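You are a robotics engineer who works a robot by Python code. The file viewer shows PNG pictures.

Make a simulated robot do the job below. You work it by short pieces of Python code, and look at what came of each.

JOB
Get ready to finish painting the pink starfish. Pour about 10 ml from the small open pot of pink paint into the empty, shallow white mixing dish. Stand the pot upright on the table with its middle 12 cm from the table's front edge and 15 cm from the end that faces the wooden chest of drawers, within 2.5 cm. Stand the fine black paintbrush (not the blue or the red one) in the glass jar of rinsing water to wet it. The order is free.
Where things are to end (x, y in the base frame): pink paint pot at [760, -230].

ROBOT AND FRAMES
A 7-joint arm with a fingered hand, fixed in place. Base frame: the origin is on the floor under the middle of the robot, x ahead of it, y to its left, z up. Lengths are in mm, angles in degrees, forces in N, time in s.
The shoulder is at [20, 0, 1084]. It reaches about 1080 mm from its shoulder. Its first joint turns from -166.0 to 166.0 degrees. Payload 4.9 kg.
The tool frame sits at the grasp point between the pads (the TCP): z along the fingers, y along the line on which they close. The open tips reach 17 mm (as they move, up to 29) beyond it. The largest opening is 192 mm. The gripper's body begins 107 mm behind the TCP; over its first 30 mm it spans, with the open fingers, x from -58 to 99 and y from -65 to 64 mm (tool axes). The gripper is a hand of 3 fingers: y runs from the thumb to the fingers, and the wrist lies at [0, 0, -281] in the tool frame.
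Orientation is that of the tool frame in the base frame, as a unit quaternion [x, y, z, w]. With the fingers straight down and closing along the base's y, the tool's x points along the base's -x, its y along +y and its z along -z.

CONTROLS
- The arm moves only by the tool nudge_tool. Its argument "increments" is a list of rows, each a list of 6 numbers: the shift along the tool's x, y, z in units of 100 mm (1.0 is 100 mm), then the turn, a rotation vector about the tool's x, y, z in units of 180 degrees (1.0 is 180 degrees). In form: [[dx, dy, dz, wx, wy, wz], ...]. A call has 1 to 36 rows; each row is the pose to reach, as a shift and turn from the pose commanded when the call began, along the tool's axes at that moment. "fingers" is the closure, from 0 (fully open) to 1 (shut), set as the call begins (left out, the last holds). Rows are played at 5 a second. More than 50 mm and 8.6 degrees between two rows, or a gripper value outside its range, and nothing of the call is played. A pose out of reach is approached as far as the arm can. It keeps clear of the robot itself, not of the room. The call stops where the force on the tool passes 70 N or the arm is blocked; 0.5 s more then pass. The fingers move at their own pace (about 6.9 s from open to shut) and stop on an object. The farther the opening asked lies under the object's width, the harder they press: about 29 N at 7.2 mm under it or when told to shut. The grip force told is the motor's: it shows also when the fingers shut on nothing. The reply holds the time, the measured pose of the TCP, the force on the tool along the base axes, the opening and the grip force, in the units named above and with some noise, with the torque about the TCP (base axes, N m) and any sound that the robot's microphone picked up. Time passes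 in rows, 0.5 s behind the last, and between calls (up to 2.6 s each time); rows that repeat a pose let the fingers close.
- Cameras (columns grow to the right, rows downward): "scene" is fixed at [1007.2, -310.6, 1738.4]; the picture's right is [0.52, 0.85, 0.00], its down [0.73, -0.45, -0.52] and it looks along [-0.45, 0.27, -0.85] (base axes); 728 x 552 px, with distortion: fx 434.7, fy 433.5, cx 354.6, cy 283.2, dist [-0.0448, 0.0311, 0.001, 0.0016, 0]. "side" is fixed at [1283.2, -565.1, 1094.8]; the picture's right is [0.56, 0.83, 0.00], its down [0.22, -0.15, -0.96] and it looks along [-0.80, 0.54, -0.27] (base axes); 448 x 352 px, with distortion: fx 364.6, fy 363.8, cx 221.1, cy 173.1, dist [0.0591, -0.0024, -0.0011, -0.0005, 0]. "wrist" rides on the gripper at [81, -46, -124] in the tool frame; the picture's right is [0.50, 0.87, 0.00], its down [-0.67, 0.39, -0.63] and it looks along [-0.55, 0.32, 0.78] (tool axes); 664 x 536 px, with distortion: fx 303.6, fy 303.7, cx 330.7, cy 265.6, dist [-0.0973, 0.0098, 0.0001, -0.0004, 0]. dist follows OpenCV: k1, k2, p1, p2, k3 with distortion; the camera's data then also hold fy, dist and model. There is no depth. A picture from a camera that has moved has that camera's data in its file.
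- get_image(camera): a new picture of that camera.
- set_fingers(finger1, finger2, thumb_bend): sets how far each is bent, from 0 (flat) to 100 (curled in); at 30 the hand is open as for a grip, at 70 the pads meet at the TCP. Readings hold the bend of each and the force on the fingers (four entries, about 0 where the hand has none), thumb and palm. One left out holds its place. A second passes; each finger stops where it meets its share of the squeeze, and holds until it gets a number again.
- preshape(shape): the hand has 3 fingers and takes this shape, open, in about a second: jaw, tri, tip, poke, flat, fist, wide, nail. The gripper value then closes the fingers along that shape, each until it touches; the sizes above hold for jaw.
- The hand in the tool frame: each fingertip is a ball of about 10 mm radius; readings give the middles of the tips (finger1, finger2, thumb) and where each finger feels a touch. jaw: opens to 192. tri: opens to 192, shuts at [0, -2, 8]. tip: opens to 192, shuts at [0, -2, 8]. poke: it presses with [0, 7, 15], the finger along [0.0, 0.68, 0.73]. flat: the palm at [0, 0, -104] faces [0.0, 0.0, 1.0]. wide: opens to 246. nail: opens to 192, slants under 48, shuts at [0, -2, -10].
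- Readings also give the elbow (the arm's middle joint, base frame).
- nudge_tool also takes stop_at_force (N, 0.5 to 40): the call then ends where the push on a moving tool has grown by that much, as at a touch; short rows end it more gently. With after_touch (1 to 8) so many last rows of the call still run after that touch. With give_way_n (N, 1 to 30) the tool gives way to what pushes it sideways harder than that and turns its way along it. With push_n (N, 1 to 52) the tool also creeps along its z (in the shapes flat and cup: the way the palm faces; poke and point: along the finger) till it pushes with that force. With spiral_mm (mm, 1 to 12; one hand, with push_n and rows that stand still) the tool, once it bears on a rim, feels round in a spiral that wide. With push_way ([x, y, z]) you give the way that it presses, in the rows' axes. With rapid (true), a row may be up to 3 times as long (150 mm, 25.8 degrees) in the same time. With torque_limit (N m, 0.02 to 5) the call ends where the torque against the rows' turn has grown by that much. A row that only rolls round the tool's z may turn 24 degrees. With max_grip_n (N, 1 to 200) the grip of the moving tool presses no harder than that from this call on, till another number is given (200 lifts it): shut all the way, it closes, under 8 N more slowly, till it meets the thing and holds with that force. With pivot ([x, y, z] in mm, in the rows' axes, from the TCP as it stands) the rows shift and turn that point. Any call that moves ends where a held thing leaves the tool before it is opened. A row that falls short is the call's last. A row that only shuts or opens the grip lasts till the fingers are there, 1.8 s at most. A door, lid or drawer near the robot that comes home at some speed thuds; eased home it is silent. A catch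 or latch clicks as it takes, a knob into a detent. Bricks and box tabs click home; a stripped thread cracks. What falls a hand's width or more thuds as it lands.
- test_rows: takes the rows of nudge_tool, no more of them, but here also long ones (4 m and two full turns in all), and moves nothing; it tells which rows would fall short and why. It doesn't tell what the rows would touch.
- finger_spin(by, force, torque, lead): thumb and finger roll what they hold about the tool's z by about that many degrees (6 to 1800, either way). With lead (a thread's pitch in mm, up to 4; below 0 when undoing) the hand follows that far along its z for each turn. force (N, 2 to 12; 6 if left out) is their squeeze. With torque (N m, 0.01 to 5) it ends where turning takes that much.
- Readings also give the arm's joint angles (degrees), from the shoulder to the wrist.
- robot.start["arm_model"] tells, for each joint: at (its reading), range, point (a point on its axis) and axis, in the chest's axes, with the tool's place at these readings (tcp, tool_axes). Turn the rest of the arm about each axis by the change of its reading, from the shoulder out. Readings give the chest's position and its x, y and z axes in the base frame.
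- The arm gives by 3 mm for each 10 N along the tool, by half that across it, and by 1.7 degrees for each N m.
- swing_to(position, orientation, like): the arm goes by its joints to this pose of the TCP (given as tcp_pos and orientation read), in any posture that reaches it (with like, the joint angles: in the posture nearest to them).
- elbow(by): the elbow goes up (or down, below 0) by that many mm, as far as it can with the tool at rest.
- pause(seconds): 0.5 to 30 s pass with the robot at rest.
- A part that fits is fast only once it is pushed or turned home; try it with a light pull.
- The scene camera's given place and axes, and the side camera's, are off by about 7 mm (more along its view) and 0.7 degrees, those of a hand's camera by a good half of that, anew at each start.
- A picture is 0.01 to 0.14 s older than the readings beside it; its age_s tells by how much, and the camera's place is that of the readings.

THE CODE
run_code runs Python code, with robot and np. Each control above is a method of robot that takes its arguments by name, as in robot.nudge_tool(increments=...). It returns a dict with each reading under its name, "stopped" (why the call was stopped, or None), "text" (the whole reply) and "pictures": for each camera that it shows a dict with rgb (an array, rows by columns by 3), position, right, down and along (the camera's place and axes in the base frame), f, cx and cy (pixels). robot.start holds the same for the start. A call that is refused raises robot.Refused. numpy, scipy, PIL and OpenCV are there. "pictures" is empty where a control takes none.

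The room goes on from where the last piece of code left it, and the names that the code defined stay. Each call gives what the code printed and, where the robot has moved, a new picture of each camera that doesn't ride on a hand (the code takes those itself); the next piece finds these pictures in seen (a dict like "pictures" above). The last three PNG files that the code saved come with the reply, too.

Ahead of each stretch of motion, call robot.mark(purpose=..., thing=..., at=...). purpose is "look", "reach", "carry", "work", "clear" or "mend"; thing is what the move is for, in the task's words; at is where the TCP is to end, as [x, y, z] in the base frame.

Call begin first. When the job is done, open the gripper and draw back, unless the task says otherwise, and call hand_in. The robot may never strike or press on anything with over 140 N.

Request:
begin()

```text
The code runs in /workdir/runs/start0.
time: 0.0
tcp_pos: [529.9, -347.0, 1045.9]
orientation: [-0.002, 1.0, 0.0, 0.0]
force: [-0.7, -0.4, 0.4]
wrist_torque: [-0.01, -0.01, 0.03]
finger_gap: 191.9
finger_force: 0.1
shape: jaw
bend: [30.0, 30.0, 30.0]
finger forces: [0.0, 0.0, 0.0, 0.0, 0.0, 0.1]
fingertips: [[90.5, 52.8, 7.4], [-91.0, 52.8, 7.3], [0.1, -105.4, 7.6]]
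joint angles: [27.9, 23.0, 6.4, 74.4, 0.0, 76.2, -117.9]
elbow: [191.1, -92.3, 1389.5]
chest position: [0.5, -0.1, 1084.7]
chest axes: [[1.0, 0.0004, -0.0001], [-0.0004, 1.0, 0.0], [0.0001, 0.0, 1.0]]
at 0 s; pictures: scene, side
```

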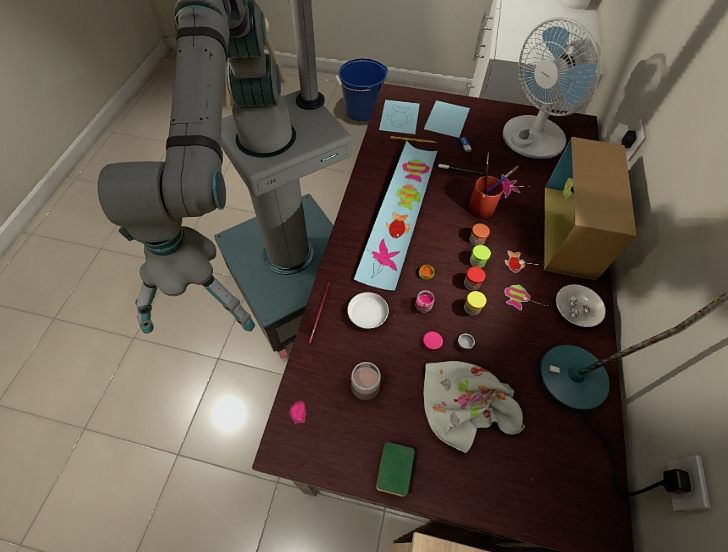

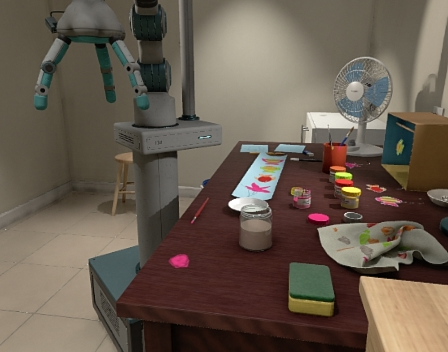

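```python
import cv2, os
from PIL import Image
print(robot.start.keys())
for k,v in robot.start.items():
    if k not in('pictures',): print(k, v)
P=robot.start['pictures']
for c,p in P.items():
    print(c,{k:v for k,v in p.items() if k!='rgb'})
def crop(p,box,s,name):
    im=Image.fromarray(p['rgb']).crop(box)
    im=im.resize((int(im.width*s),int(im.height*s)),Image.BICUBIC); im.save(name)
crop(P['scene'],(280,130,580,430),4,'a.png')
crop(P['side'],(160,110,448,330),4,'b.png')
w=robot.get_image(camera='wrist'); print(w.keys()); print(w['text'])
```

```text
dict_keys(['stopped', 'text', 'time', 'tcp_pos', 'orientation', 'force', 'wrist_torque', 'finger_gap', 'finger_force', 'shape', 'bend', 'finger forces', 'fingertips', 'joint angles', 'elbow', 'chest position', 'chest axes', 'pictures', 'arm_model'])
stopped None
text time: 0.0
tcp_pos: [529.9, -347.0, 1045.9]
orientation: [-0.002, 1.0, 0.0, 0.0]
force: [-0.7, -0.4, 0.4]
wrist_torque: [-0.01, -0.01, 0.03]
finger_gap: 191.9
finger_force: 0.1
shape: jaw
bend: [30.0, 30.0, 30.0]
finger forces: [0.0, 0.0, 0.0, 0.0, 0.0, 0.1]
fingertips: [[90.5, 52.8, 7.4], [-91.0, 52.8, 7.3], [0.1, -105.4, 7.6]]
joint angles: [27.9, 23.0, 6.4, 74.4, 0.0, 76.2, -117.9]
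elbow: [191.1, -92.3, 1389.5]
chest position: [0.5, -0.1, 1084.7]
chest axes: [[1.0, 0.0004, -0.0001], [-0.0004, 1.0, 0.0], [0.0001, 0.0, 1.0]]
time 0.0
tcp_pos [529.9, -347.0, 1045.9]
orientation [-0.002, 1.0, 0.0, 0.0]
force [-0.7, -0.4, 0.4]
wrist_torque [-0.01, -0.01, 0.03]
finger_gap 191.9
finger_force 0.1
shape jaw
bend [30.0, 30.0, 30.0]
finger forces [0.0, 0.0, 0.0, 0.0, 0.0, 0.1]
fingertips [[90.5, 52.8, 7.4], [-91.0, 52.8, 7.3], [0.1, -105.4, 7.6]]
joint angles [27.9, 23.0, 6.4, 74.4, 0.0, 76.2, -117.9]
elbow [191.1, -92.3, 1389.5]
chest position [0.5, -0.1, 1084.7]
chest axes [[1.0, 0.0004, -0.0001], [-0.0004, 1.0, 0.0], [0.0001, 0.0, 1.0]]
arm_model {'at': [27.9, 23.01, 6.37, 74.39, -0.01, 76.22, -117.93], 'range': [[-164.0, 164.0], [-84.0, 118.0], [-26.0, 95.0], [2.0, 147.0], [-164.0, 164.0], [-115.0, 115.0], [-172.0, 172.0]], 'point': [[19.9, 0.0, -173.2], [19.9, 0.0, 0.2], [82.4, -33.1, 166.7], [191.3, -90.8, 304.9], [315.4, -156.4, 311.3], [529.3, -346.9, 243.1], [529.3, -346.9, 173.1]], 'axis': [[0.0001, 0.0, -1.0], [0.468, 0.8837, 0.0], [0.468, 0.8837, 0.0], [0.468, 0.8837, 0.0], [0.8584, -0.4545, -0.238], [0.4679, 0.8838, -0.0001], [0.0001, -0.0001, -1.0]], 'slides': [False, False, False, False, False, False, False], 'tcp': [529.3, -347.0, -38.1], 'tool_axes': [[-1.0, -0.0005, -0.0001], [-0.0005, 1.0, -0.0001], [0.0001, -0.0001, -1.0]]}
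scene {'position': array([1007.2, -310.6, 1738.4]), 'right': array([0.5239, 0.8518, 0.    ]), 'down': array([ 0.726 , -0.4465, -0.523 ]), 'along': array([-0.4455,  0.274 , -0.8523]), 'f': 434.7, 'cx': 354.6, 'cy': 283.2, 'fy': 433.5, 'dist': array([-0.0448,  0.0311,  0.001 ,  0.0016,  0.    ]), 'model': 'radial', 'age_s': 0.065}
wrist {'position': array([ 448.8, -394.5, 1169.6]), 'right': array([-0.5012,  0.8654, -0.001 ]), 'down': array([0.6694, 0.3884, 0.6332]), 'along': array([ 0.5483,  0.3167, -0.774 ]), 'f': 303.6, 'cx': 330.7, 'cy': 265.6, 'fy': 303.7, 'dist': array([-0.0973,  0.0098,  0.0001, -0.0004,  0.    ]), 'model': 'radial', 'age_s': 0.023}
side {'position': array([1283.2, -565.1, 1094.8]), 'right': array([0.5616, 0.8274, 0.    ]), 'down': array([ 0.2214, -0.1503, -0.9635]), 'along': array([-0.7973,  0.5411, -0.2676]), 'f': 364.6, 'cx': 221.1, 'cy': 173.1, 'fy': 363.8, 'dist': array([ 0.0591, -0.0024, -0.0011, -0.0005,  0.    ]), 'model': 'radial', 'age_s': 0.105}
dict_keys(['stopped', 'text', 'taken', 'pictures'])
taken
at 0 s; pictures: a.png, b.png
```

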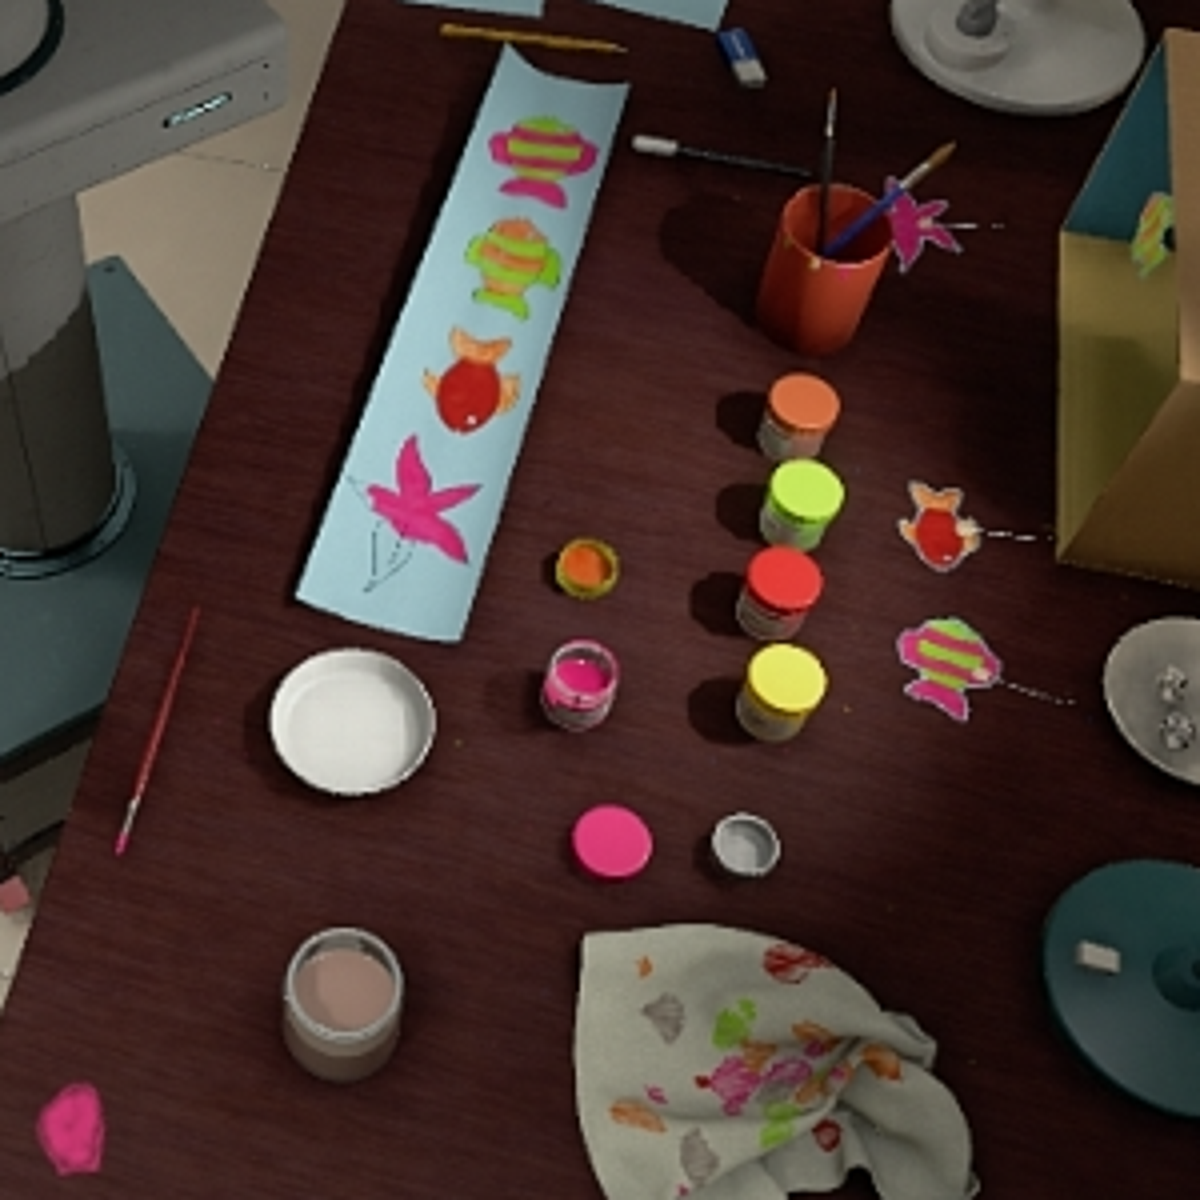

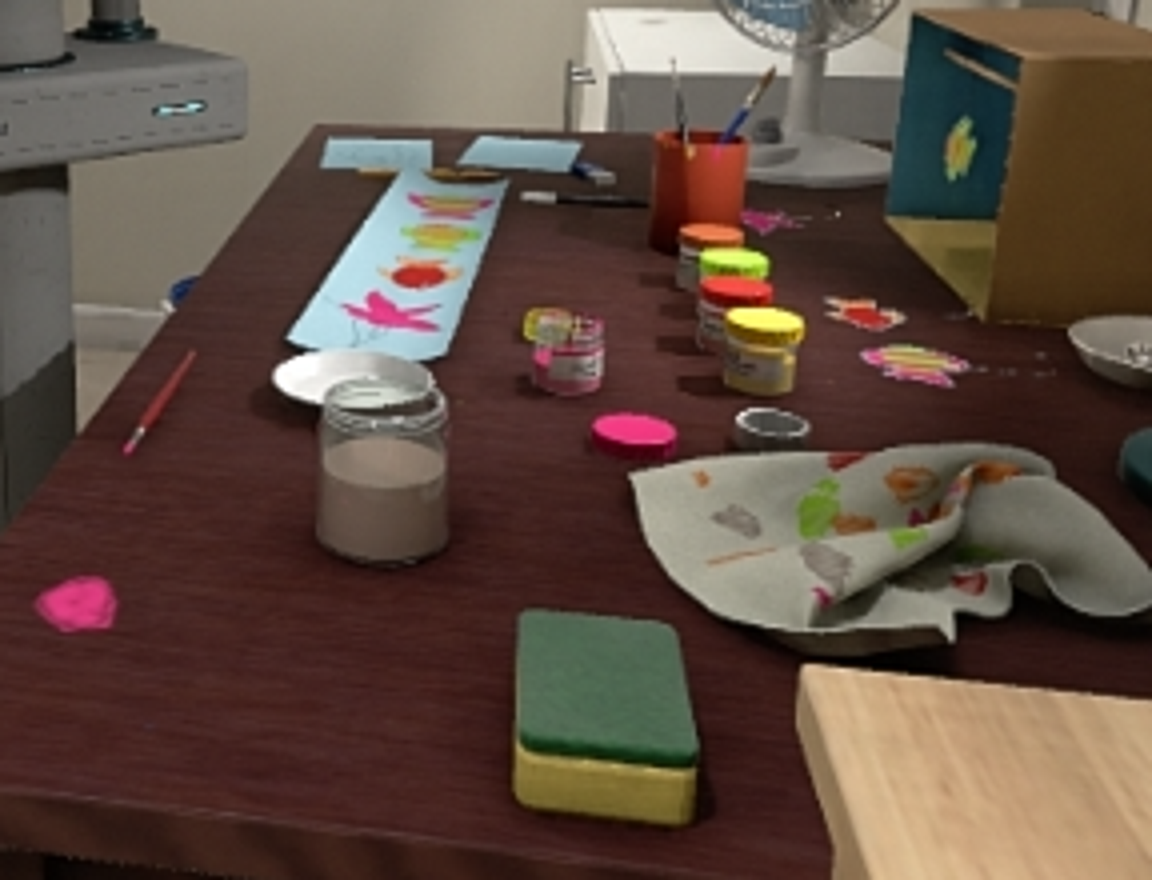

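```python
from scipy.spatial.transform import Rotation as Rot
from scipy.optimize import least_squares
np.set_printoptions(precision=1,suppress=True,linewidth=150)
def Kd(p): return np.array([[p['f'],0,p['cx']],[0,p.get('fy',p['f']),p['cy']],[0,0,1]]),np.array(p['dist'],float)
def RC(p): return np.array([p['right'],p['down'],p['along']],float)
def ray(p,uv):
    K,d=Kd(p)
    x=cv2.undistortPointsIter(np.array([[uv]],float),K,d,None,None,(3,100,1e-9))[0,0]
    v=RC(p).T@np.array([x[0],x[1],1]); return np.array(p['position'],float),v/np.linalg.norm(v)
def proj(p,X):
    K,d=Kd(p); X=np.atleast_2d(np.array(X,float))
    Xc=(X-p['position'])@RC(p).T
    uv,_=cv2.projectPoints(Xc,np.zeros(3),np.zeros(3),K,d); return uv[:,0]
def onz(p,uv,z):
    o,v=ray(p,uv); return o+v*(z-o[2])/v[2]
def tri(*a):
    A=np.zeros((3,3));b=np.zeros(3);rs=[ray(p,uv) for p,uv in a]
    for o,v in rs:
        M=np.eye(3)-np.outer(v,v);A+=M;b+=M@o
    X=np.linalg.solve(A,b)
    return X,[round(float(np.linalg.norm(np.cross(X-o,v))),1) for o,v in rs]
def avg(cam,n=8):
    ps=[robot.get_image(camera=cam)['pictures'][cam] for i in range(n)]
    p=dict(ps[-1]); p['rgb']=np.mean([q['rgb'].astype(float) for q in ps],0).round().astype(np.uint8)
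    for k in('position','right','down','along'): p[k]=np.mean([q[k] for q in ps],0)
    return p
S0=avg('scene');D0=avg('side');W0=avg('wrist')
crop(W0,(0,0,664,536),2,'w.png')
def ca(u,v): return (280+(u+.5)/4-.5,130+(v+.5)/4-.5)
def cb(u,v): return (160+(u+.5)/4-.5,110+(v+.5)/4-.5)
for n,a,b in [('pinklid',(612,840),(634,429)),('yellow',(786,677),(764,320)),('red',(784,577),(736,286)),('pot top',(583,670),(570,322)),('dish',(353,720),(353,377)),('jar top',(344,983),(385,395)),('blacktip',(834,90),(673,59)),('bluetip',(953,146),(774,68)),('redbrush tip',(120,852),(126,453)),('redbrush end',(196,608),(193,351)),('paper c',(297,597),(287,340)),('blob',(73,1128),(78,603)),('cup',(837,225),(700,138))]:
    print(n,*tri((S0,ca(*a)),(D0,cb(*b))))
print('corner',*tri((S0,(252,467)),(D0,(116,303))))
print('corner far',*tri((S0,(384,85)),(D0,(239,141))))
```

```text
pinklid [735.9  83.8 758.8] [2.8, 2.8]
yellow [714.1 228.7 795. ] [2.6, 2.6]
red [656.  275.2 795.9] [2.4, 2.4]
pot top [642.9 124.4 793.5] [2.7, 2.7]
dish [584.   -8.7 764.4] [1.8, 1.8]
jar top [ 746.6 -119.   827.6] [2.8, 2.8]
blacktip [404.9 494.9 910.3] [1.3, 1.3]
bluetip [487.3 528.3 908.9] [0.4, 0.4]
redbrush tip [ 580.4 -176.   750.4] [1.9, 1.9]
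redbrush end [452.  -48.5 751.8] [1.8, 1.8]
paper c [482.8  11.6 757.2] [1.6, 1.6]
blob [ 714.8 -279.5  745.9] [2.5, 2.5]
cup [468.1 462.3 851.5] [1.0, 1.0]
corner [ 766.8 -419.6  739. ] [2.7, 2.7]
corner far [-198.9  556.2  751.2] [3.3, 3.3]
at 0 s; pictures: w.png
```

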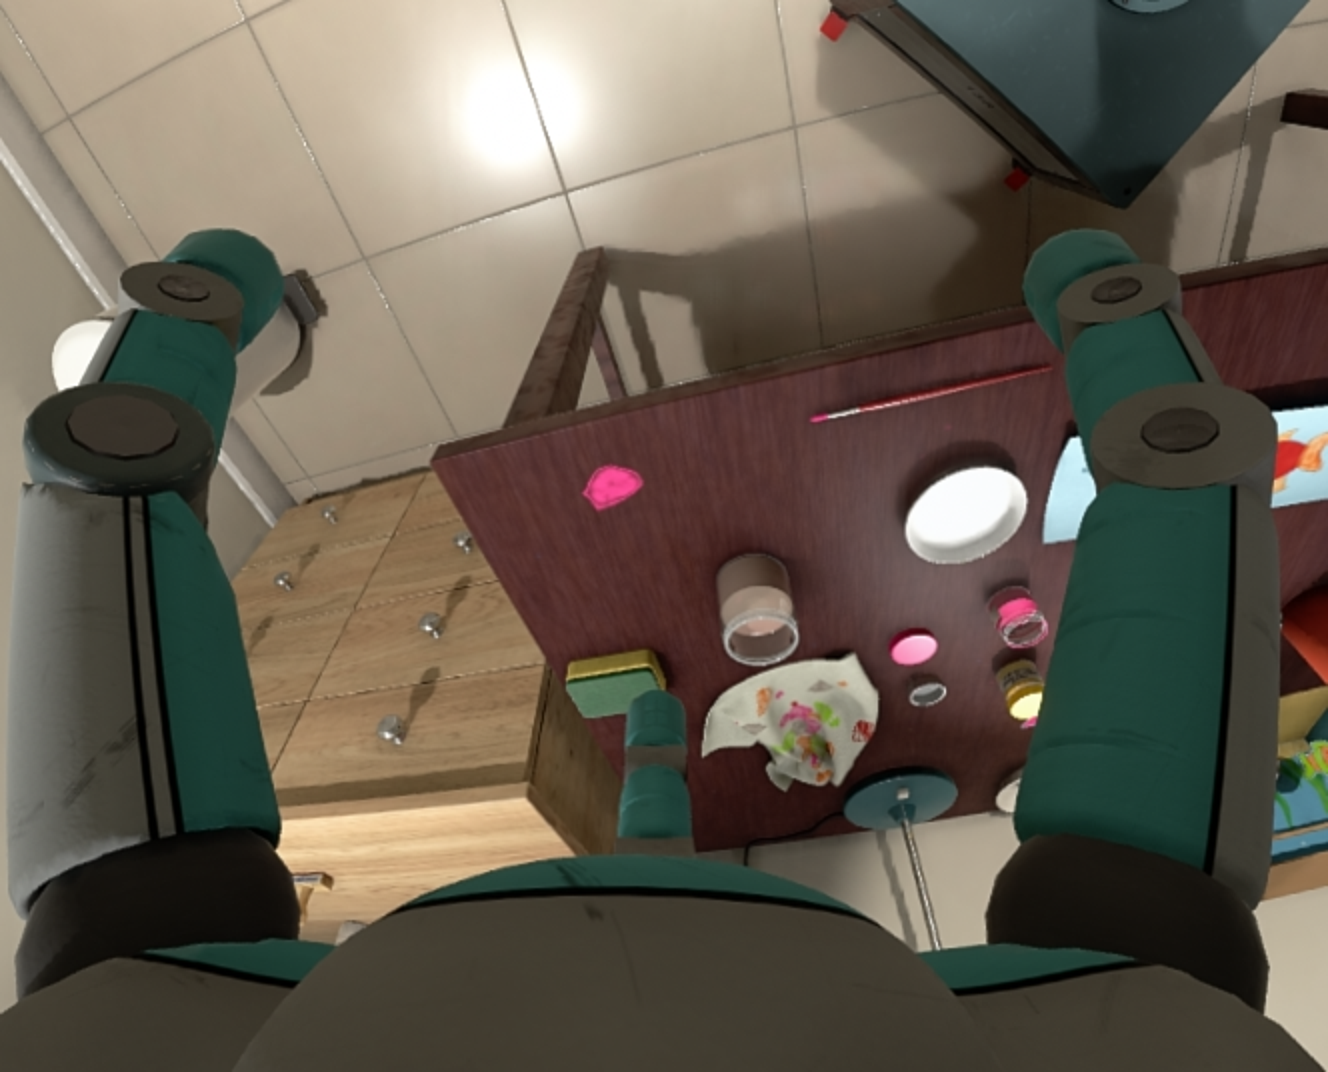

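```python
from PIL import ImageDraw
def zoom(p,box,s,name=None,pts=None,gamma=1.0,grid=10,lines=None):
    im=Image.fromarray((255*(p['rgb']/255.)**gamma).astype(np.uint8)).crop(box)
    im=im.resize((int(im.width*s),int(im.height*s)),Image.BICUBIC)
    d=ImageDraw.Draw(im)
    f=lambda u,v:((u-box[0]+.5)*s-.5,(v-box[1]+.5)*s-.5)
    if grid:
        for u in range(-(-box[0]//grid)*grid,box[2],grid):
            x,_=f(u,0); d.line([(x,0),(x,8)],fill='yellow'); d.text((x+2,8),str(u),fill='yellow')
        for v in range(-(-box[1]//grid)*grid,box[3],grid):
            _,y=f(0,v); d.line([(0,y),(8,y)],fill='yellow'); d.text((10,y-5),str(v),fill='yellow')
    if pts is not None:
        for u,v in pts:
            x,y=f(u,v); d.ellipse([x-1.5,y-1.5,x+1.5,y+1.5],fill='cyan')
    if name: im.save(name)
    return im
zoom(S0,(400,255,500,355),12,'a.png',gamma=.8)
zoom(D0,(280,175,340,230),18,'b.png',gamma=.8)
zoom(W0,(430,220,550,370),8,'w.png',gamma=.9)
```

```text
at 0 s; pictures: a.png, b.png, w.png
```

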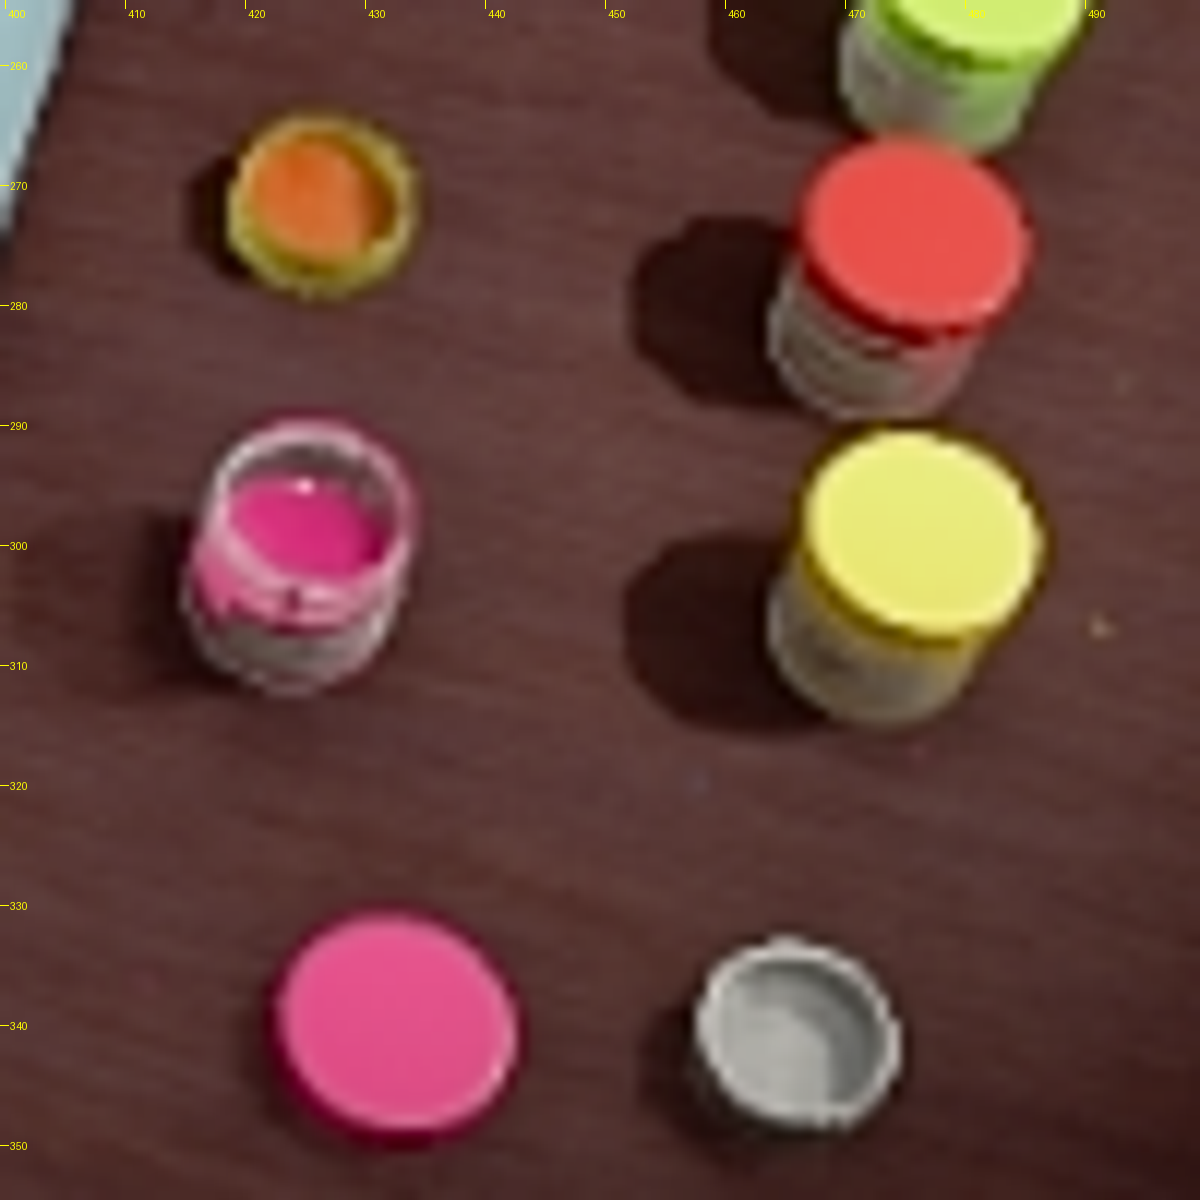

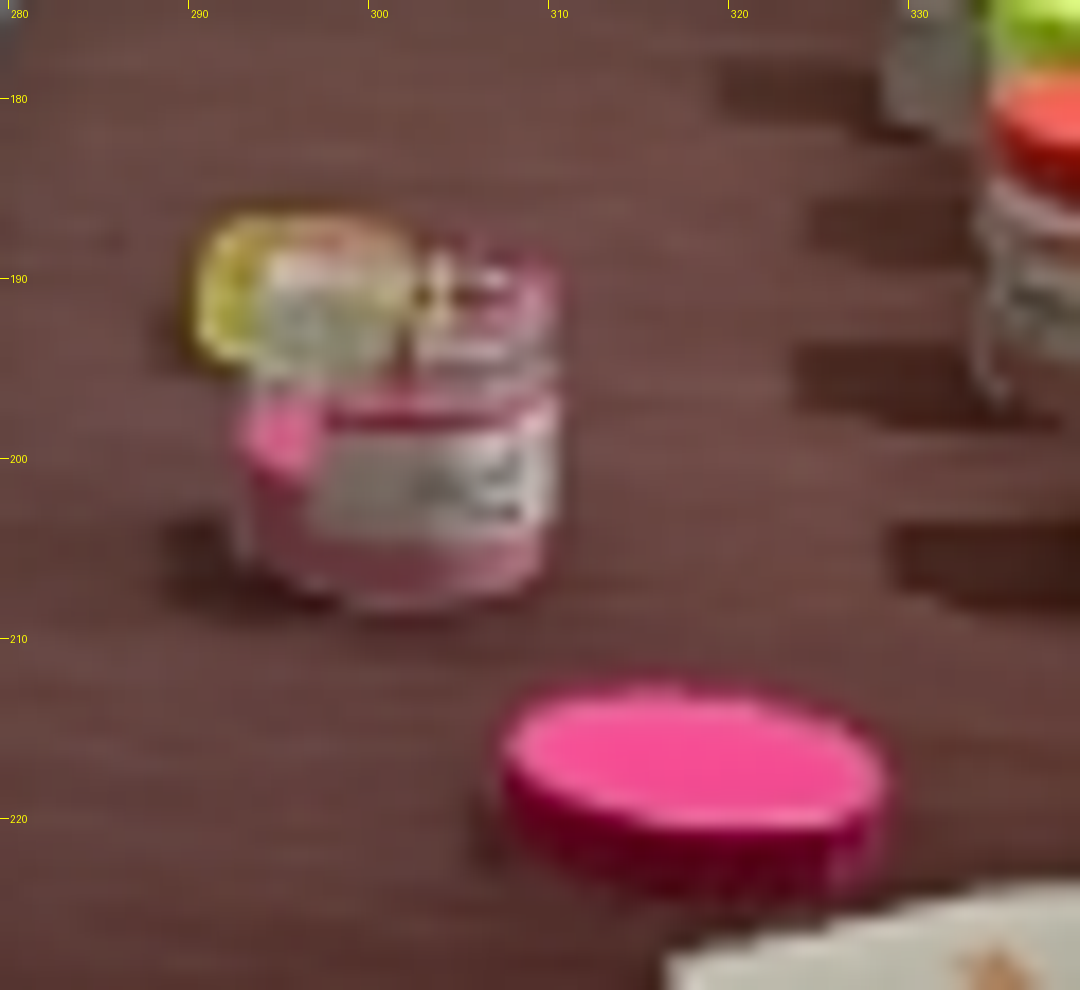

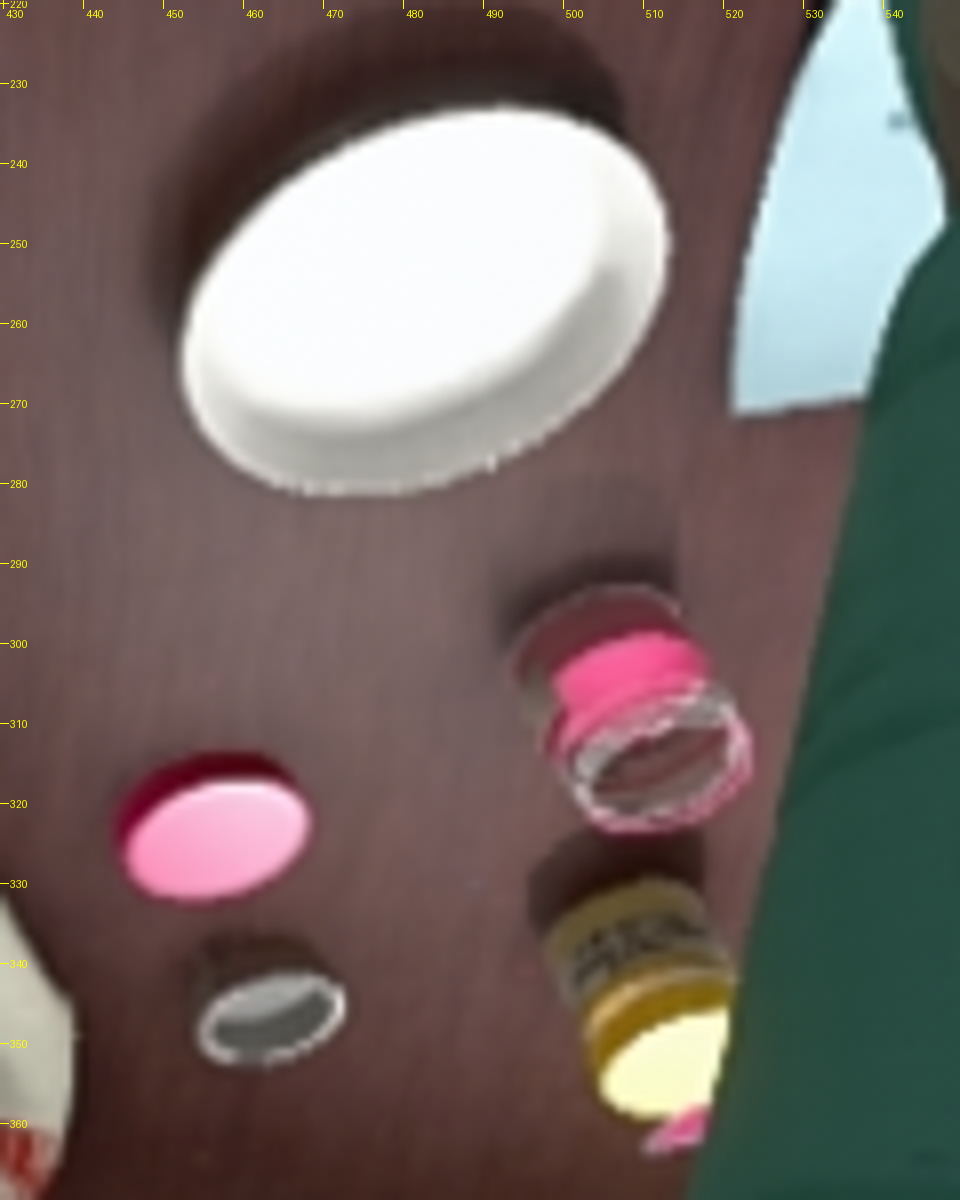

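```python
def side_by(ims,name):
    W=sum(i.width for i in ims);H=max(i.height for i in ims)
    o=Image.new('RGB',(W,H));x=0
    for i in ims:o.paste(i,(x,0));x+=i.width
    o.save(name)
side_by([zoom(S0,(460,145,530,225),11,gamma=.7),zoom(D0,(315,115,360,180),14,gamma=.7)],'a.png')
side_by([zoom(S0,(240,275,400,490),5,gamma=.7),zoom(D0,(105,185,285,325),5,gamma=.7)],'b.png')
side_by([zoom(S0,(120,260,270,350),6,gamma=.7),zoom(D0,(20,50,170,130),6,gamma=.7)],'c.png')
```

```text
at 0 s; pictures: a.png, b.png, c.png
```

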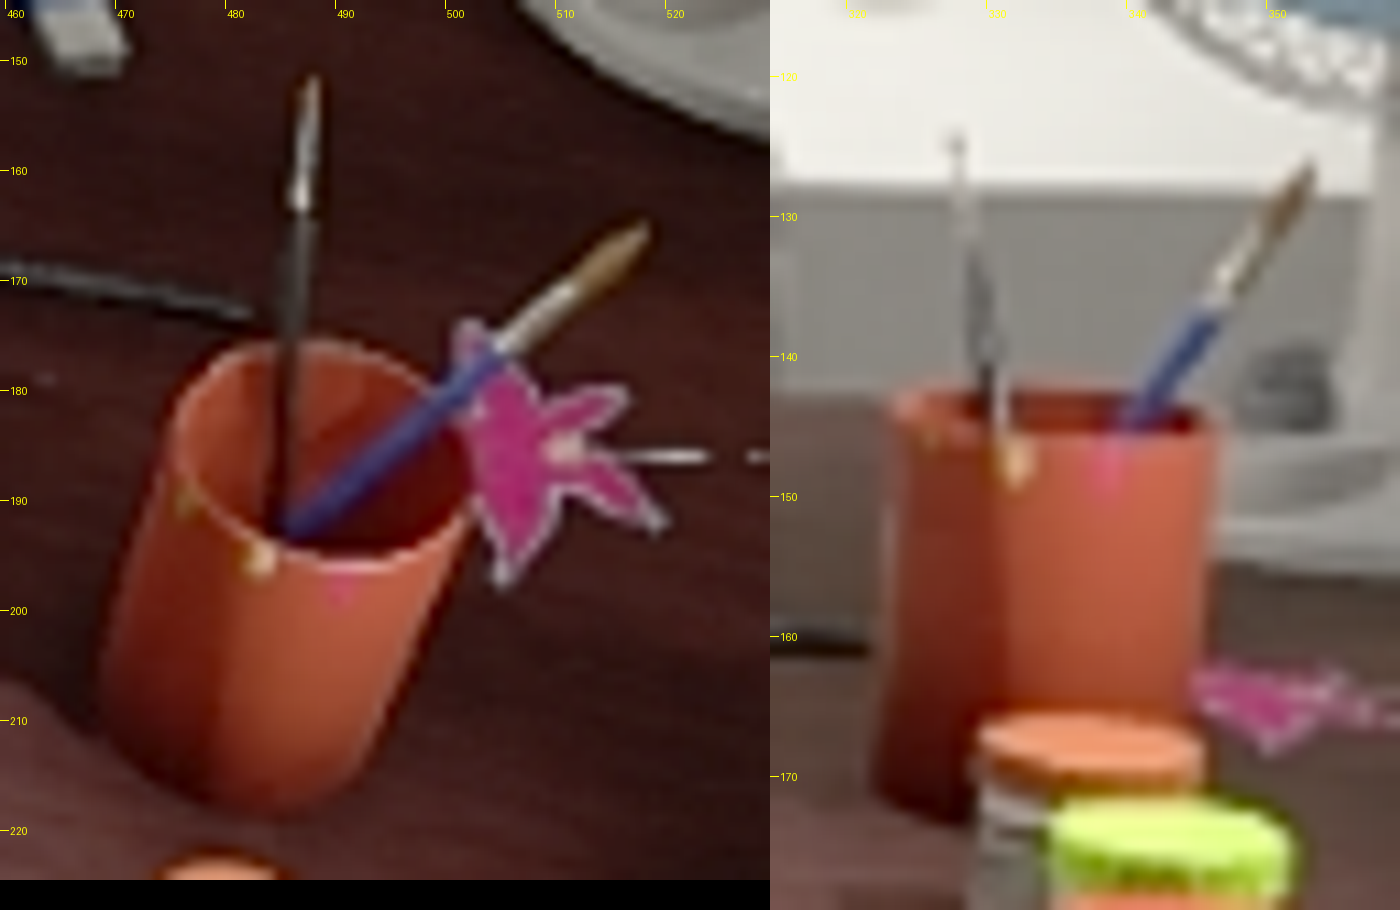

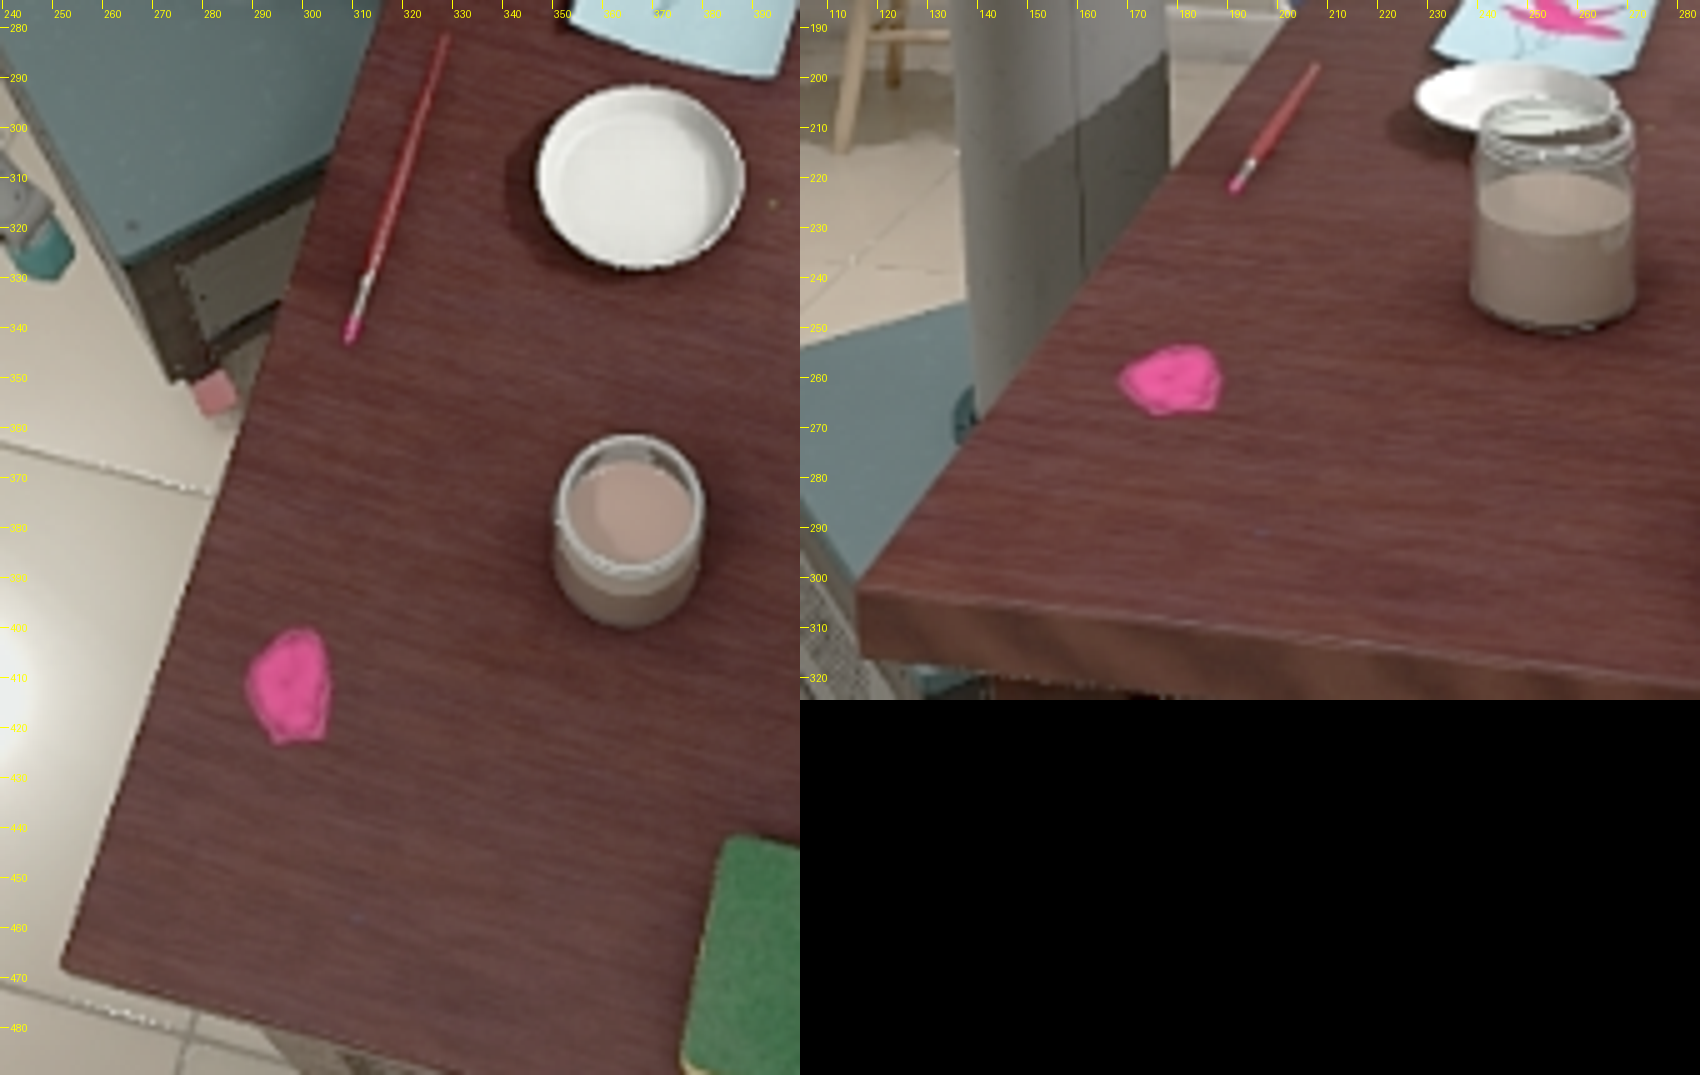

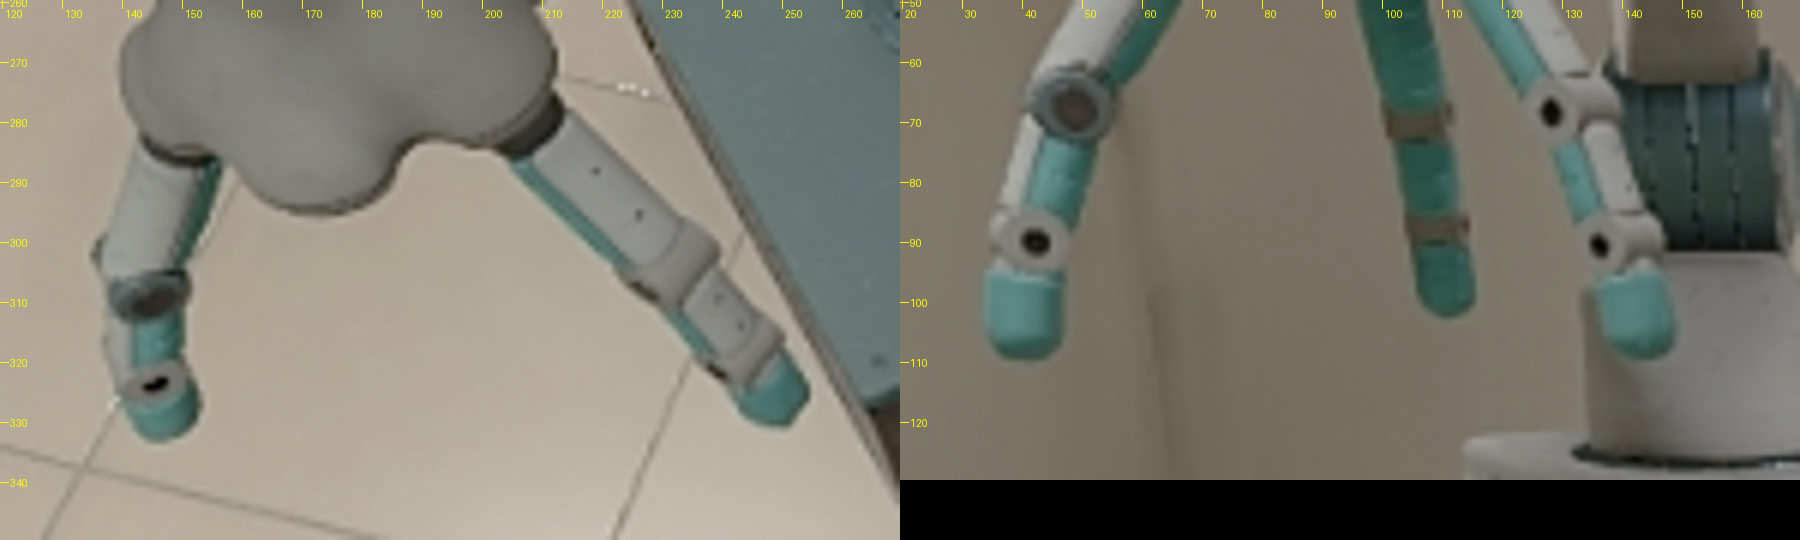

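```python
st=robot.start
R0=Rot.from_quat(st['orientation']).as_matrix(); p0=np.array(st['tcp_pos'])
tips=p0+np.array(st['fingertips'])@R0.T
print(tips); print(proj(S0,tips),proj(D0,tips),proj(W0,tips))
obs={
'pinklid':{'S':(432.7,339.8),'D':(318.2,216.9),'W0':(456.7,324.5)},
'yellow':{'S':(476.4,298.8),'D':(350.6,189.6)},
'red':{'S':(475.8,273.8),'D':cb(736,286)},
'greycap':{'S':(466,340.6),'D':(352.6,214.9),'W0':(463.5,346.8)},
'dish':{'S':(367.6,309.7),'D':(247.9,203.9),'W0':(483.2,257.5)},
'jar':{'S':(365.7,375.3),'D':(256,209.3),'W0':(380.3,318.3)},
'rtip':{'S':(309.2,343),'D':(191,223),'W0':(405,209)},
'rend':{'S':(328.7,281.5),'D':(208,197.3),'W0':(525,184)},
'corner':{'S':(251.6,467.8),'D':(116,301.5),'W0':(215,230.3)},
'blob':{'S':(297.6,412),'D':(179,260.5),'W0':(306,243)},
'btip':{'S':(488.2,151.3),'D':(327.7,124)},
'bfer':{'S':(486.8,163.7),'D':(328.9,132.3)},
'bluetip':{'S':(518.5,165.3),'D':(353.3,126.2)},
'cupspot':{'S':(483.2,195.3),'D':(332.1,147.7)},
'speck':{'S':(394.1,315.1),'D':(274.6,210)},
'farcorner':{'S':(384,85),'D':(239,141)},
}
known=[('S',tips[2],(146.5,327)),('S',tips[1],(248.5,325.3)),('D',tips[2],(40,103)),('D',tips[1],(143,104)),('D',tips[0],(110.7,97.7))]
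cams={'S':S0,'D':D0,'W0':W0}
def adj(p,x):
    q=dict(p); R=RC(p); R2=Rot.from_rotvec(np.radians(x[3:])).as_matrix()@R
    q['position']=np.array(p['position'])+R.T@x[:3]; q['right'],q['down'],q['along']=R2; return q
flat={'corner':0,'blob':0,'speck':0,'farcorner':0,'rtip':3,'rend':2}
def BA():
    names=list(obs)
    X0=np.array([tri(*[(cams[c],uv) for c,uv in obs[n].items()])[0] for n in names])
    def un(x): return {'S':x[:6],'D':x[6:12],'W':x[12:18]},x[18],x[19:].reshape(-1,3)
    def res(x):
        c,zt,X=un(x); A={k:adj(cams[k],c[k[0]]) for k in cams}; r=[]
        for n,P_ in zip(names,X):
            for k,uv in obs[n].items(): r+=list((proj(A[k],P_)[0]-uv)/(0.5 if k[0]!='W' else 0.9))
            if n in flat: r.append((P_[2]-zt-flat[n])/0.7)
        for k,P_,uv in known: r+=list((proj(A[k],P_)[0]-uv)/0.8)
        for k in 'SDW':
            s=1 if k!='W' else .55
            r+=list(c[k]/(s*np.array([4,4,7,.45,.45,.45])))
        return np.array(r)
    s=least_squares(res,np.r_[np.zeros(18),748,X0.ravel()],loss='soft_l1')
    c,zt,X=un(s.x); print('cost',s.cost,'zt',zt); 
    for k in c: print(k,np.round(c[k],2).tolist())
    return c,zt,dict(zip(names,X))
CC,ZT,PT=BA()
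for n in PT: print(n,PT[n],{k:(proj(adj(cams[k],CC[k[0]]),PT[n])[0]-uv).round(1).tolist() for k,uv in obs[n].items()})
u=PT['farcorner']-PT['corner'];u/=np.linalg.norm(u);v=np.array([u[1],-u[0],0]);print(u*100,PT['corner']+150*u+120*v)
```

```text
[[ 439.2 -294.6 1038.5]
 [ 620.7 -293.8 1038.6]
 [ 530.2 -452.4 1038.3]]
[[211.  256.3]
 [249.2 326.8]
 [147.8 329.6]] [[110.8  96.8]
 [142.7 102.4]
 [ 40.4 102.3]] [[534.4 152.7]
 [332.1 359.8]
 [128.  151.5]]
cost 7.659997474017403 zt 752.4520162270369
S [0.77, 0.02, -2.58, 0.14, -0.09, 0.34]
D [-3.79, -3.71, 2.8, 0.12, -0.18, -0.08]
W [1.95, 0.87, 2.92, -0.02, -0.12, 0.16]
pinklid [739.2  82.3 762.6] {'S': [-0.0, 0.1], 'D': [0.1, -0.2], 'W0': [-0.1, -0.7]}
yellow [715.5 229.  796.8] {'S': [-0.1, -0.0], 'D': [0.1, -0.0]}
red [657.3 275.5 797.4] {'S': [0.0, 0.0], 'D': [-0.1, 0.0]}
greycap [784.5 148.5 767.8] {'S': [0.0, -0.0], 'D': [0.1, -0.1], 'W0': [-0.2, -0.5]}
dish [586.9 -10.2 766.8] {'S': [-0.0, -0.3], 'D': [-0.0, 0.2], 'W0': [-0.3, 0.4]}
jar [ 749.  -119.5  828.2] {'S': [-0.1, -0.1], 'D': [-0.1, 0.3], 'W0': [0.2, 0.9]}
rtip [ 587.1 -179.2  755.4] {'S': [-0.1, 0.1], 'D': [-0.1, 0.1], 'W0': [0.4, 0.3]}
rend [457.4 -49.9 754.7] {'S': [0.2, 0.1], 'D': [0.0, 0.3], 'W0': [0.1, -0.4]}
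corner [ 776.3 -420.8  752.1] {'S': [-0.0, 0.1], 'D': [-0.2, -0.2], 'W0': [0.4, 0.8]}
blob [ 721.4 -281.6  752.5] {'S': [-0.0, 0.1], 'D': [0.2, -0.0], 'W0': [-0.2, -0.6]}
btip [403.5 496.4 911.6] {'S': [0.2, 0.0], 'D': [-0.3, -0.0]}
bfer [420.7 485.6 884.8] {'S': [0.2, 0.0], 'D': [-0.2, -0.0]}
bluetip [486.4 532.  910.2] {'S': [-0.2, -0.0], 'D': [0.2, -0.0]}
cupspot [484.6 430.7 845.9] {'S': [0.1, 0.0], 'D': [-0.1, -0.0]}
speck [629.9  43.4 752.5] {'S': [0.1, -0.0], 'D': [-0.1, 0.0]}
farcorner [-192.5  553.3  752.4] {'S': [-0.3, -0.0], 'D': [0.5, -0.1]}
[-70.5  70.9   0. ] [ 755.6 -229.8  752.1]
at 0 s; pictures: none, as the robot has not moved
```

```python
def A(p,k): return adj(p,CC[k])
Sa,Da,Wa=A(S0,'S'),A(D0,'D'),A(W0,'W')
def circ(c,r,n=28,ax=None):
    t=np.linspace(0,2*np.pi,n,endpoint=False)
    if ax is None: e1,e2=np.array([1,0,0.]),np.array([0,1,0.])
    else:
        ax=np.array(ax,float)/np.linalg.norm(ax); e1=np.cross(ax,[0.3,0.5,0.1]);e1/=np.linalg.norm(e1);e2=np.cross(ax,e1)
    return np.array(c)+r*(np.outer(np.cos(t),e1)+np.outer(np.sin(t),e2))
print(tri((Sa,(425.3,297)),(Da,(302,190.5)),(Wa,(512,315))))
pc=np.array([645,124.])
M=np.vstack([circ([*pc,794],20),circ([*pc,752],22),circ([*pc,777],21)])
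side_by([zoom(Sa,(405,280,445,320),14,pts=proj(Sa,M),gamma=.8),zoom(Da,(282,178,322,218),14,pts=proj(Da,M),gamma=.8),zoom(Wa,(488,288,528,328),14,pts=proj(Wa,M),gamma=.8)],'a.png')
M=np.vstack([circ(PT['dish'],49),circ(PT['jar'],30),circ([*PT['jar'][:2],752],34),circ([*PT['jar'][:2],797],32)])
side_by([zoom(Sa,(335,285,400,405),7,pts=proj(Sa,M),gamma=.8),zoom(Da,(220,190,285,260),9,pts=proj(Da,M),gamma=.8),zoom(Wa,(350,220,520,340),4,pts=proj(Wa,M),gamma=.8)],'b.png')
print(tri((Sa,(489,185.8)),(Da,(334.8,143.9))))
```

```text
(array([644.1, 124.2, 794.2]), [0.3, 0.4, 0.1])
(array([469.4, 462.4, 853. ]), [0.2, 0.2])
at 0 s; pictures: a.png, b.png
```

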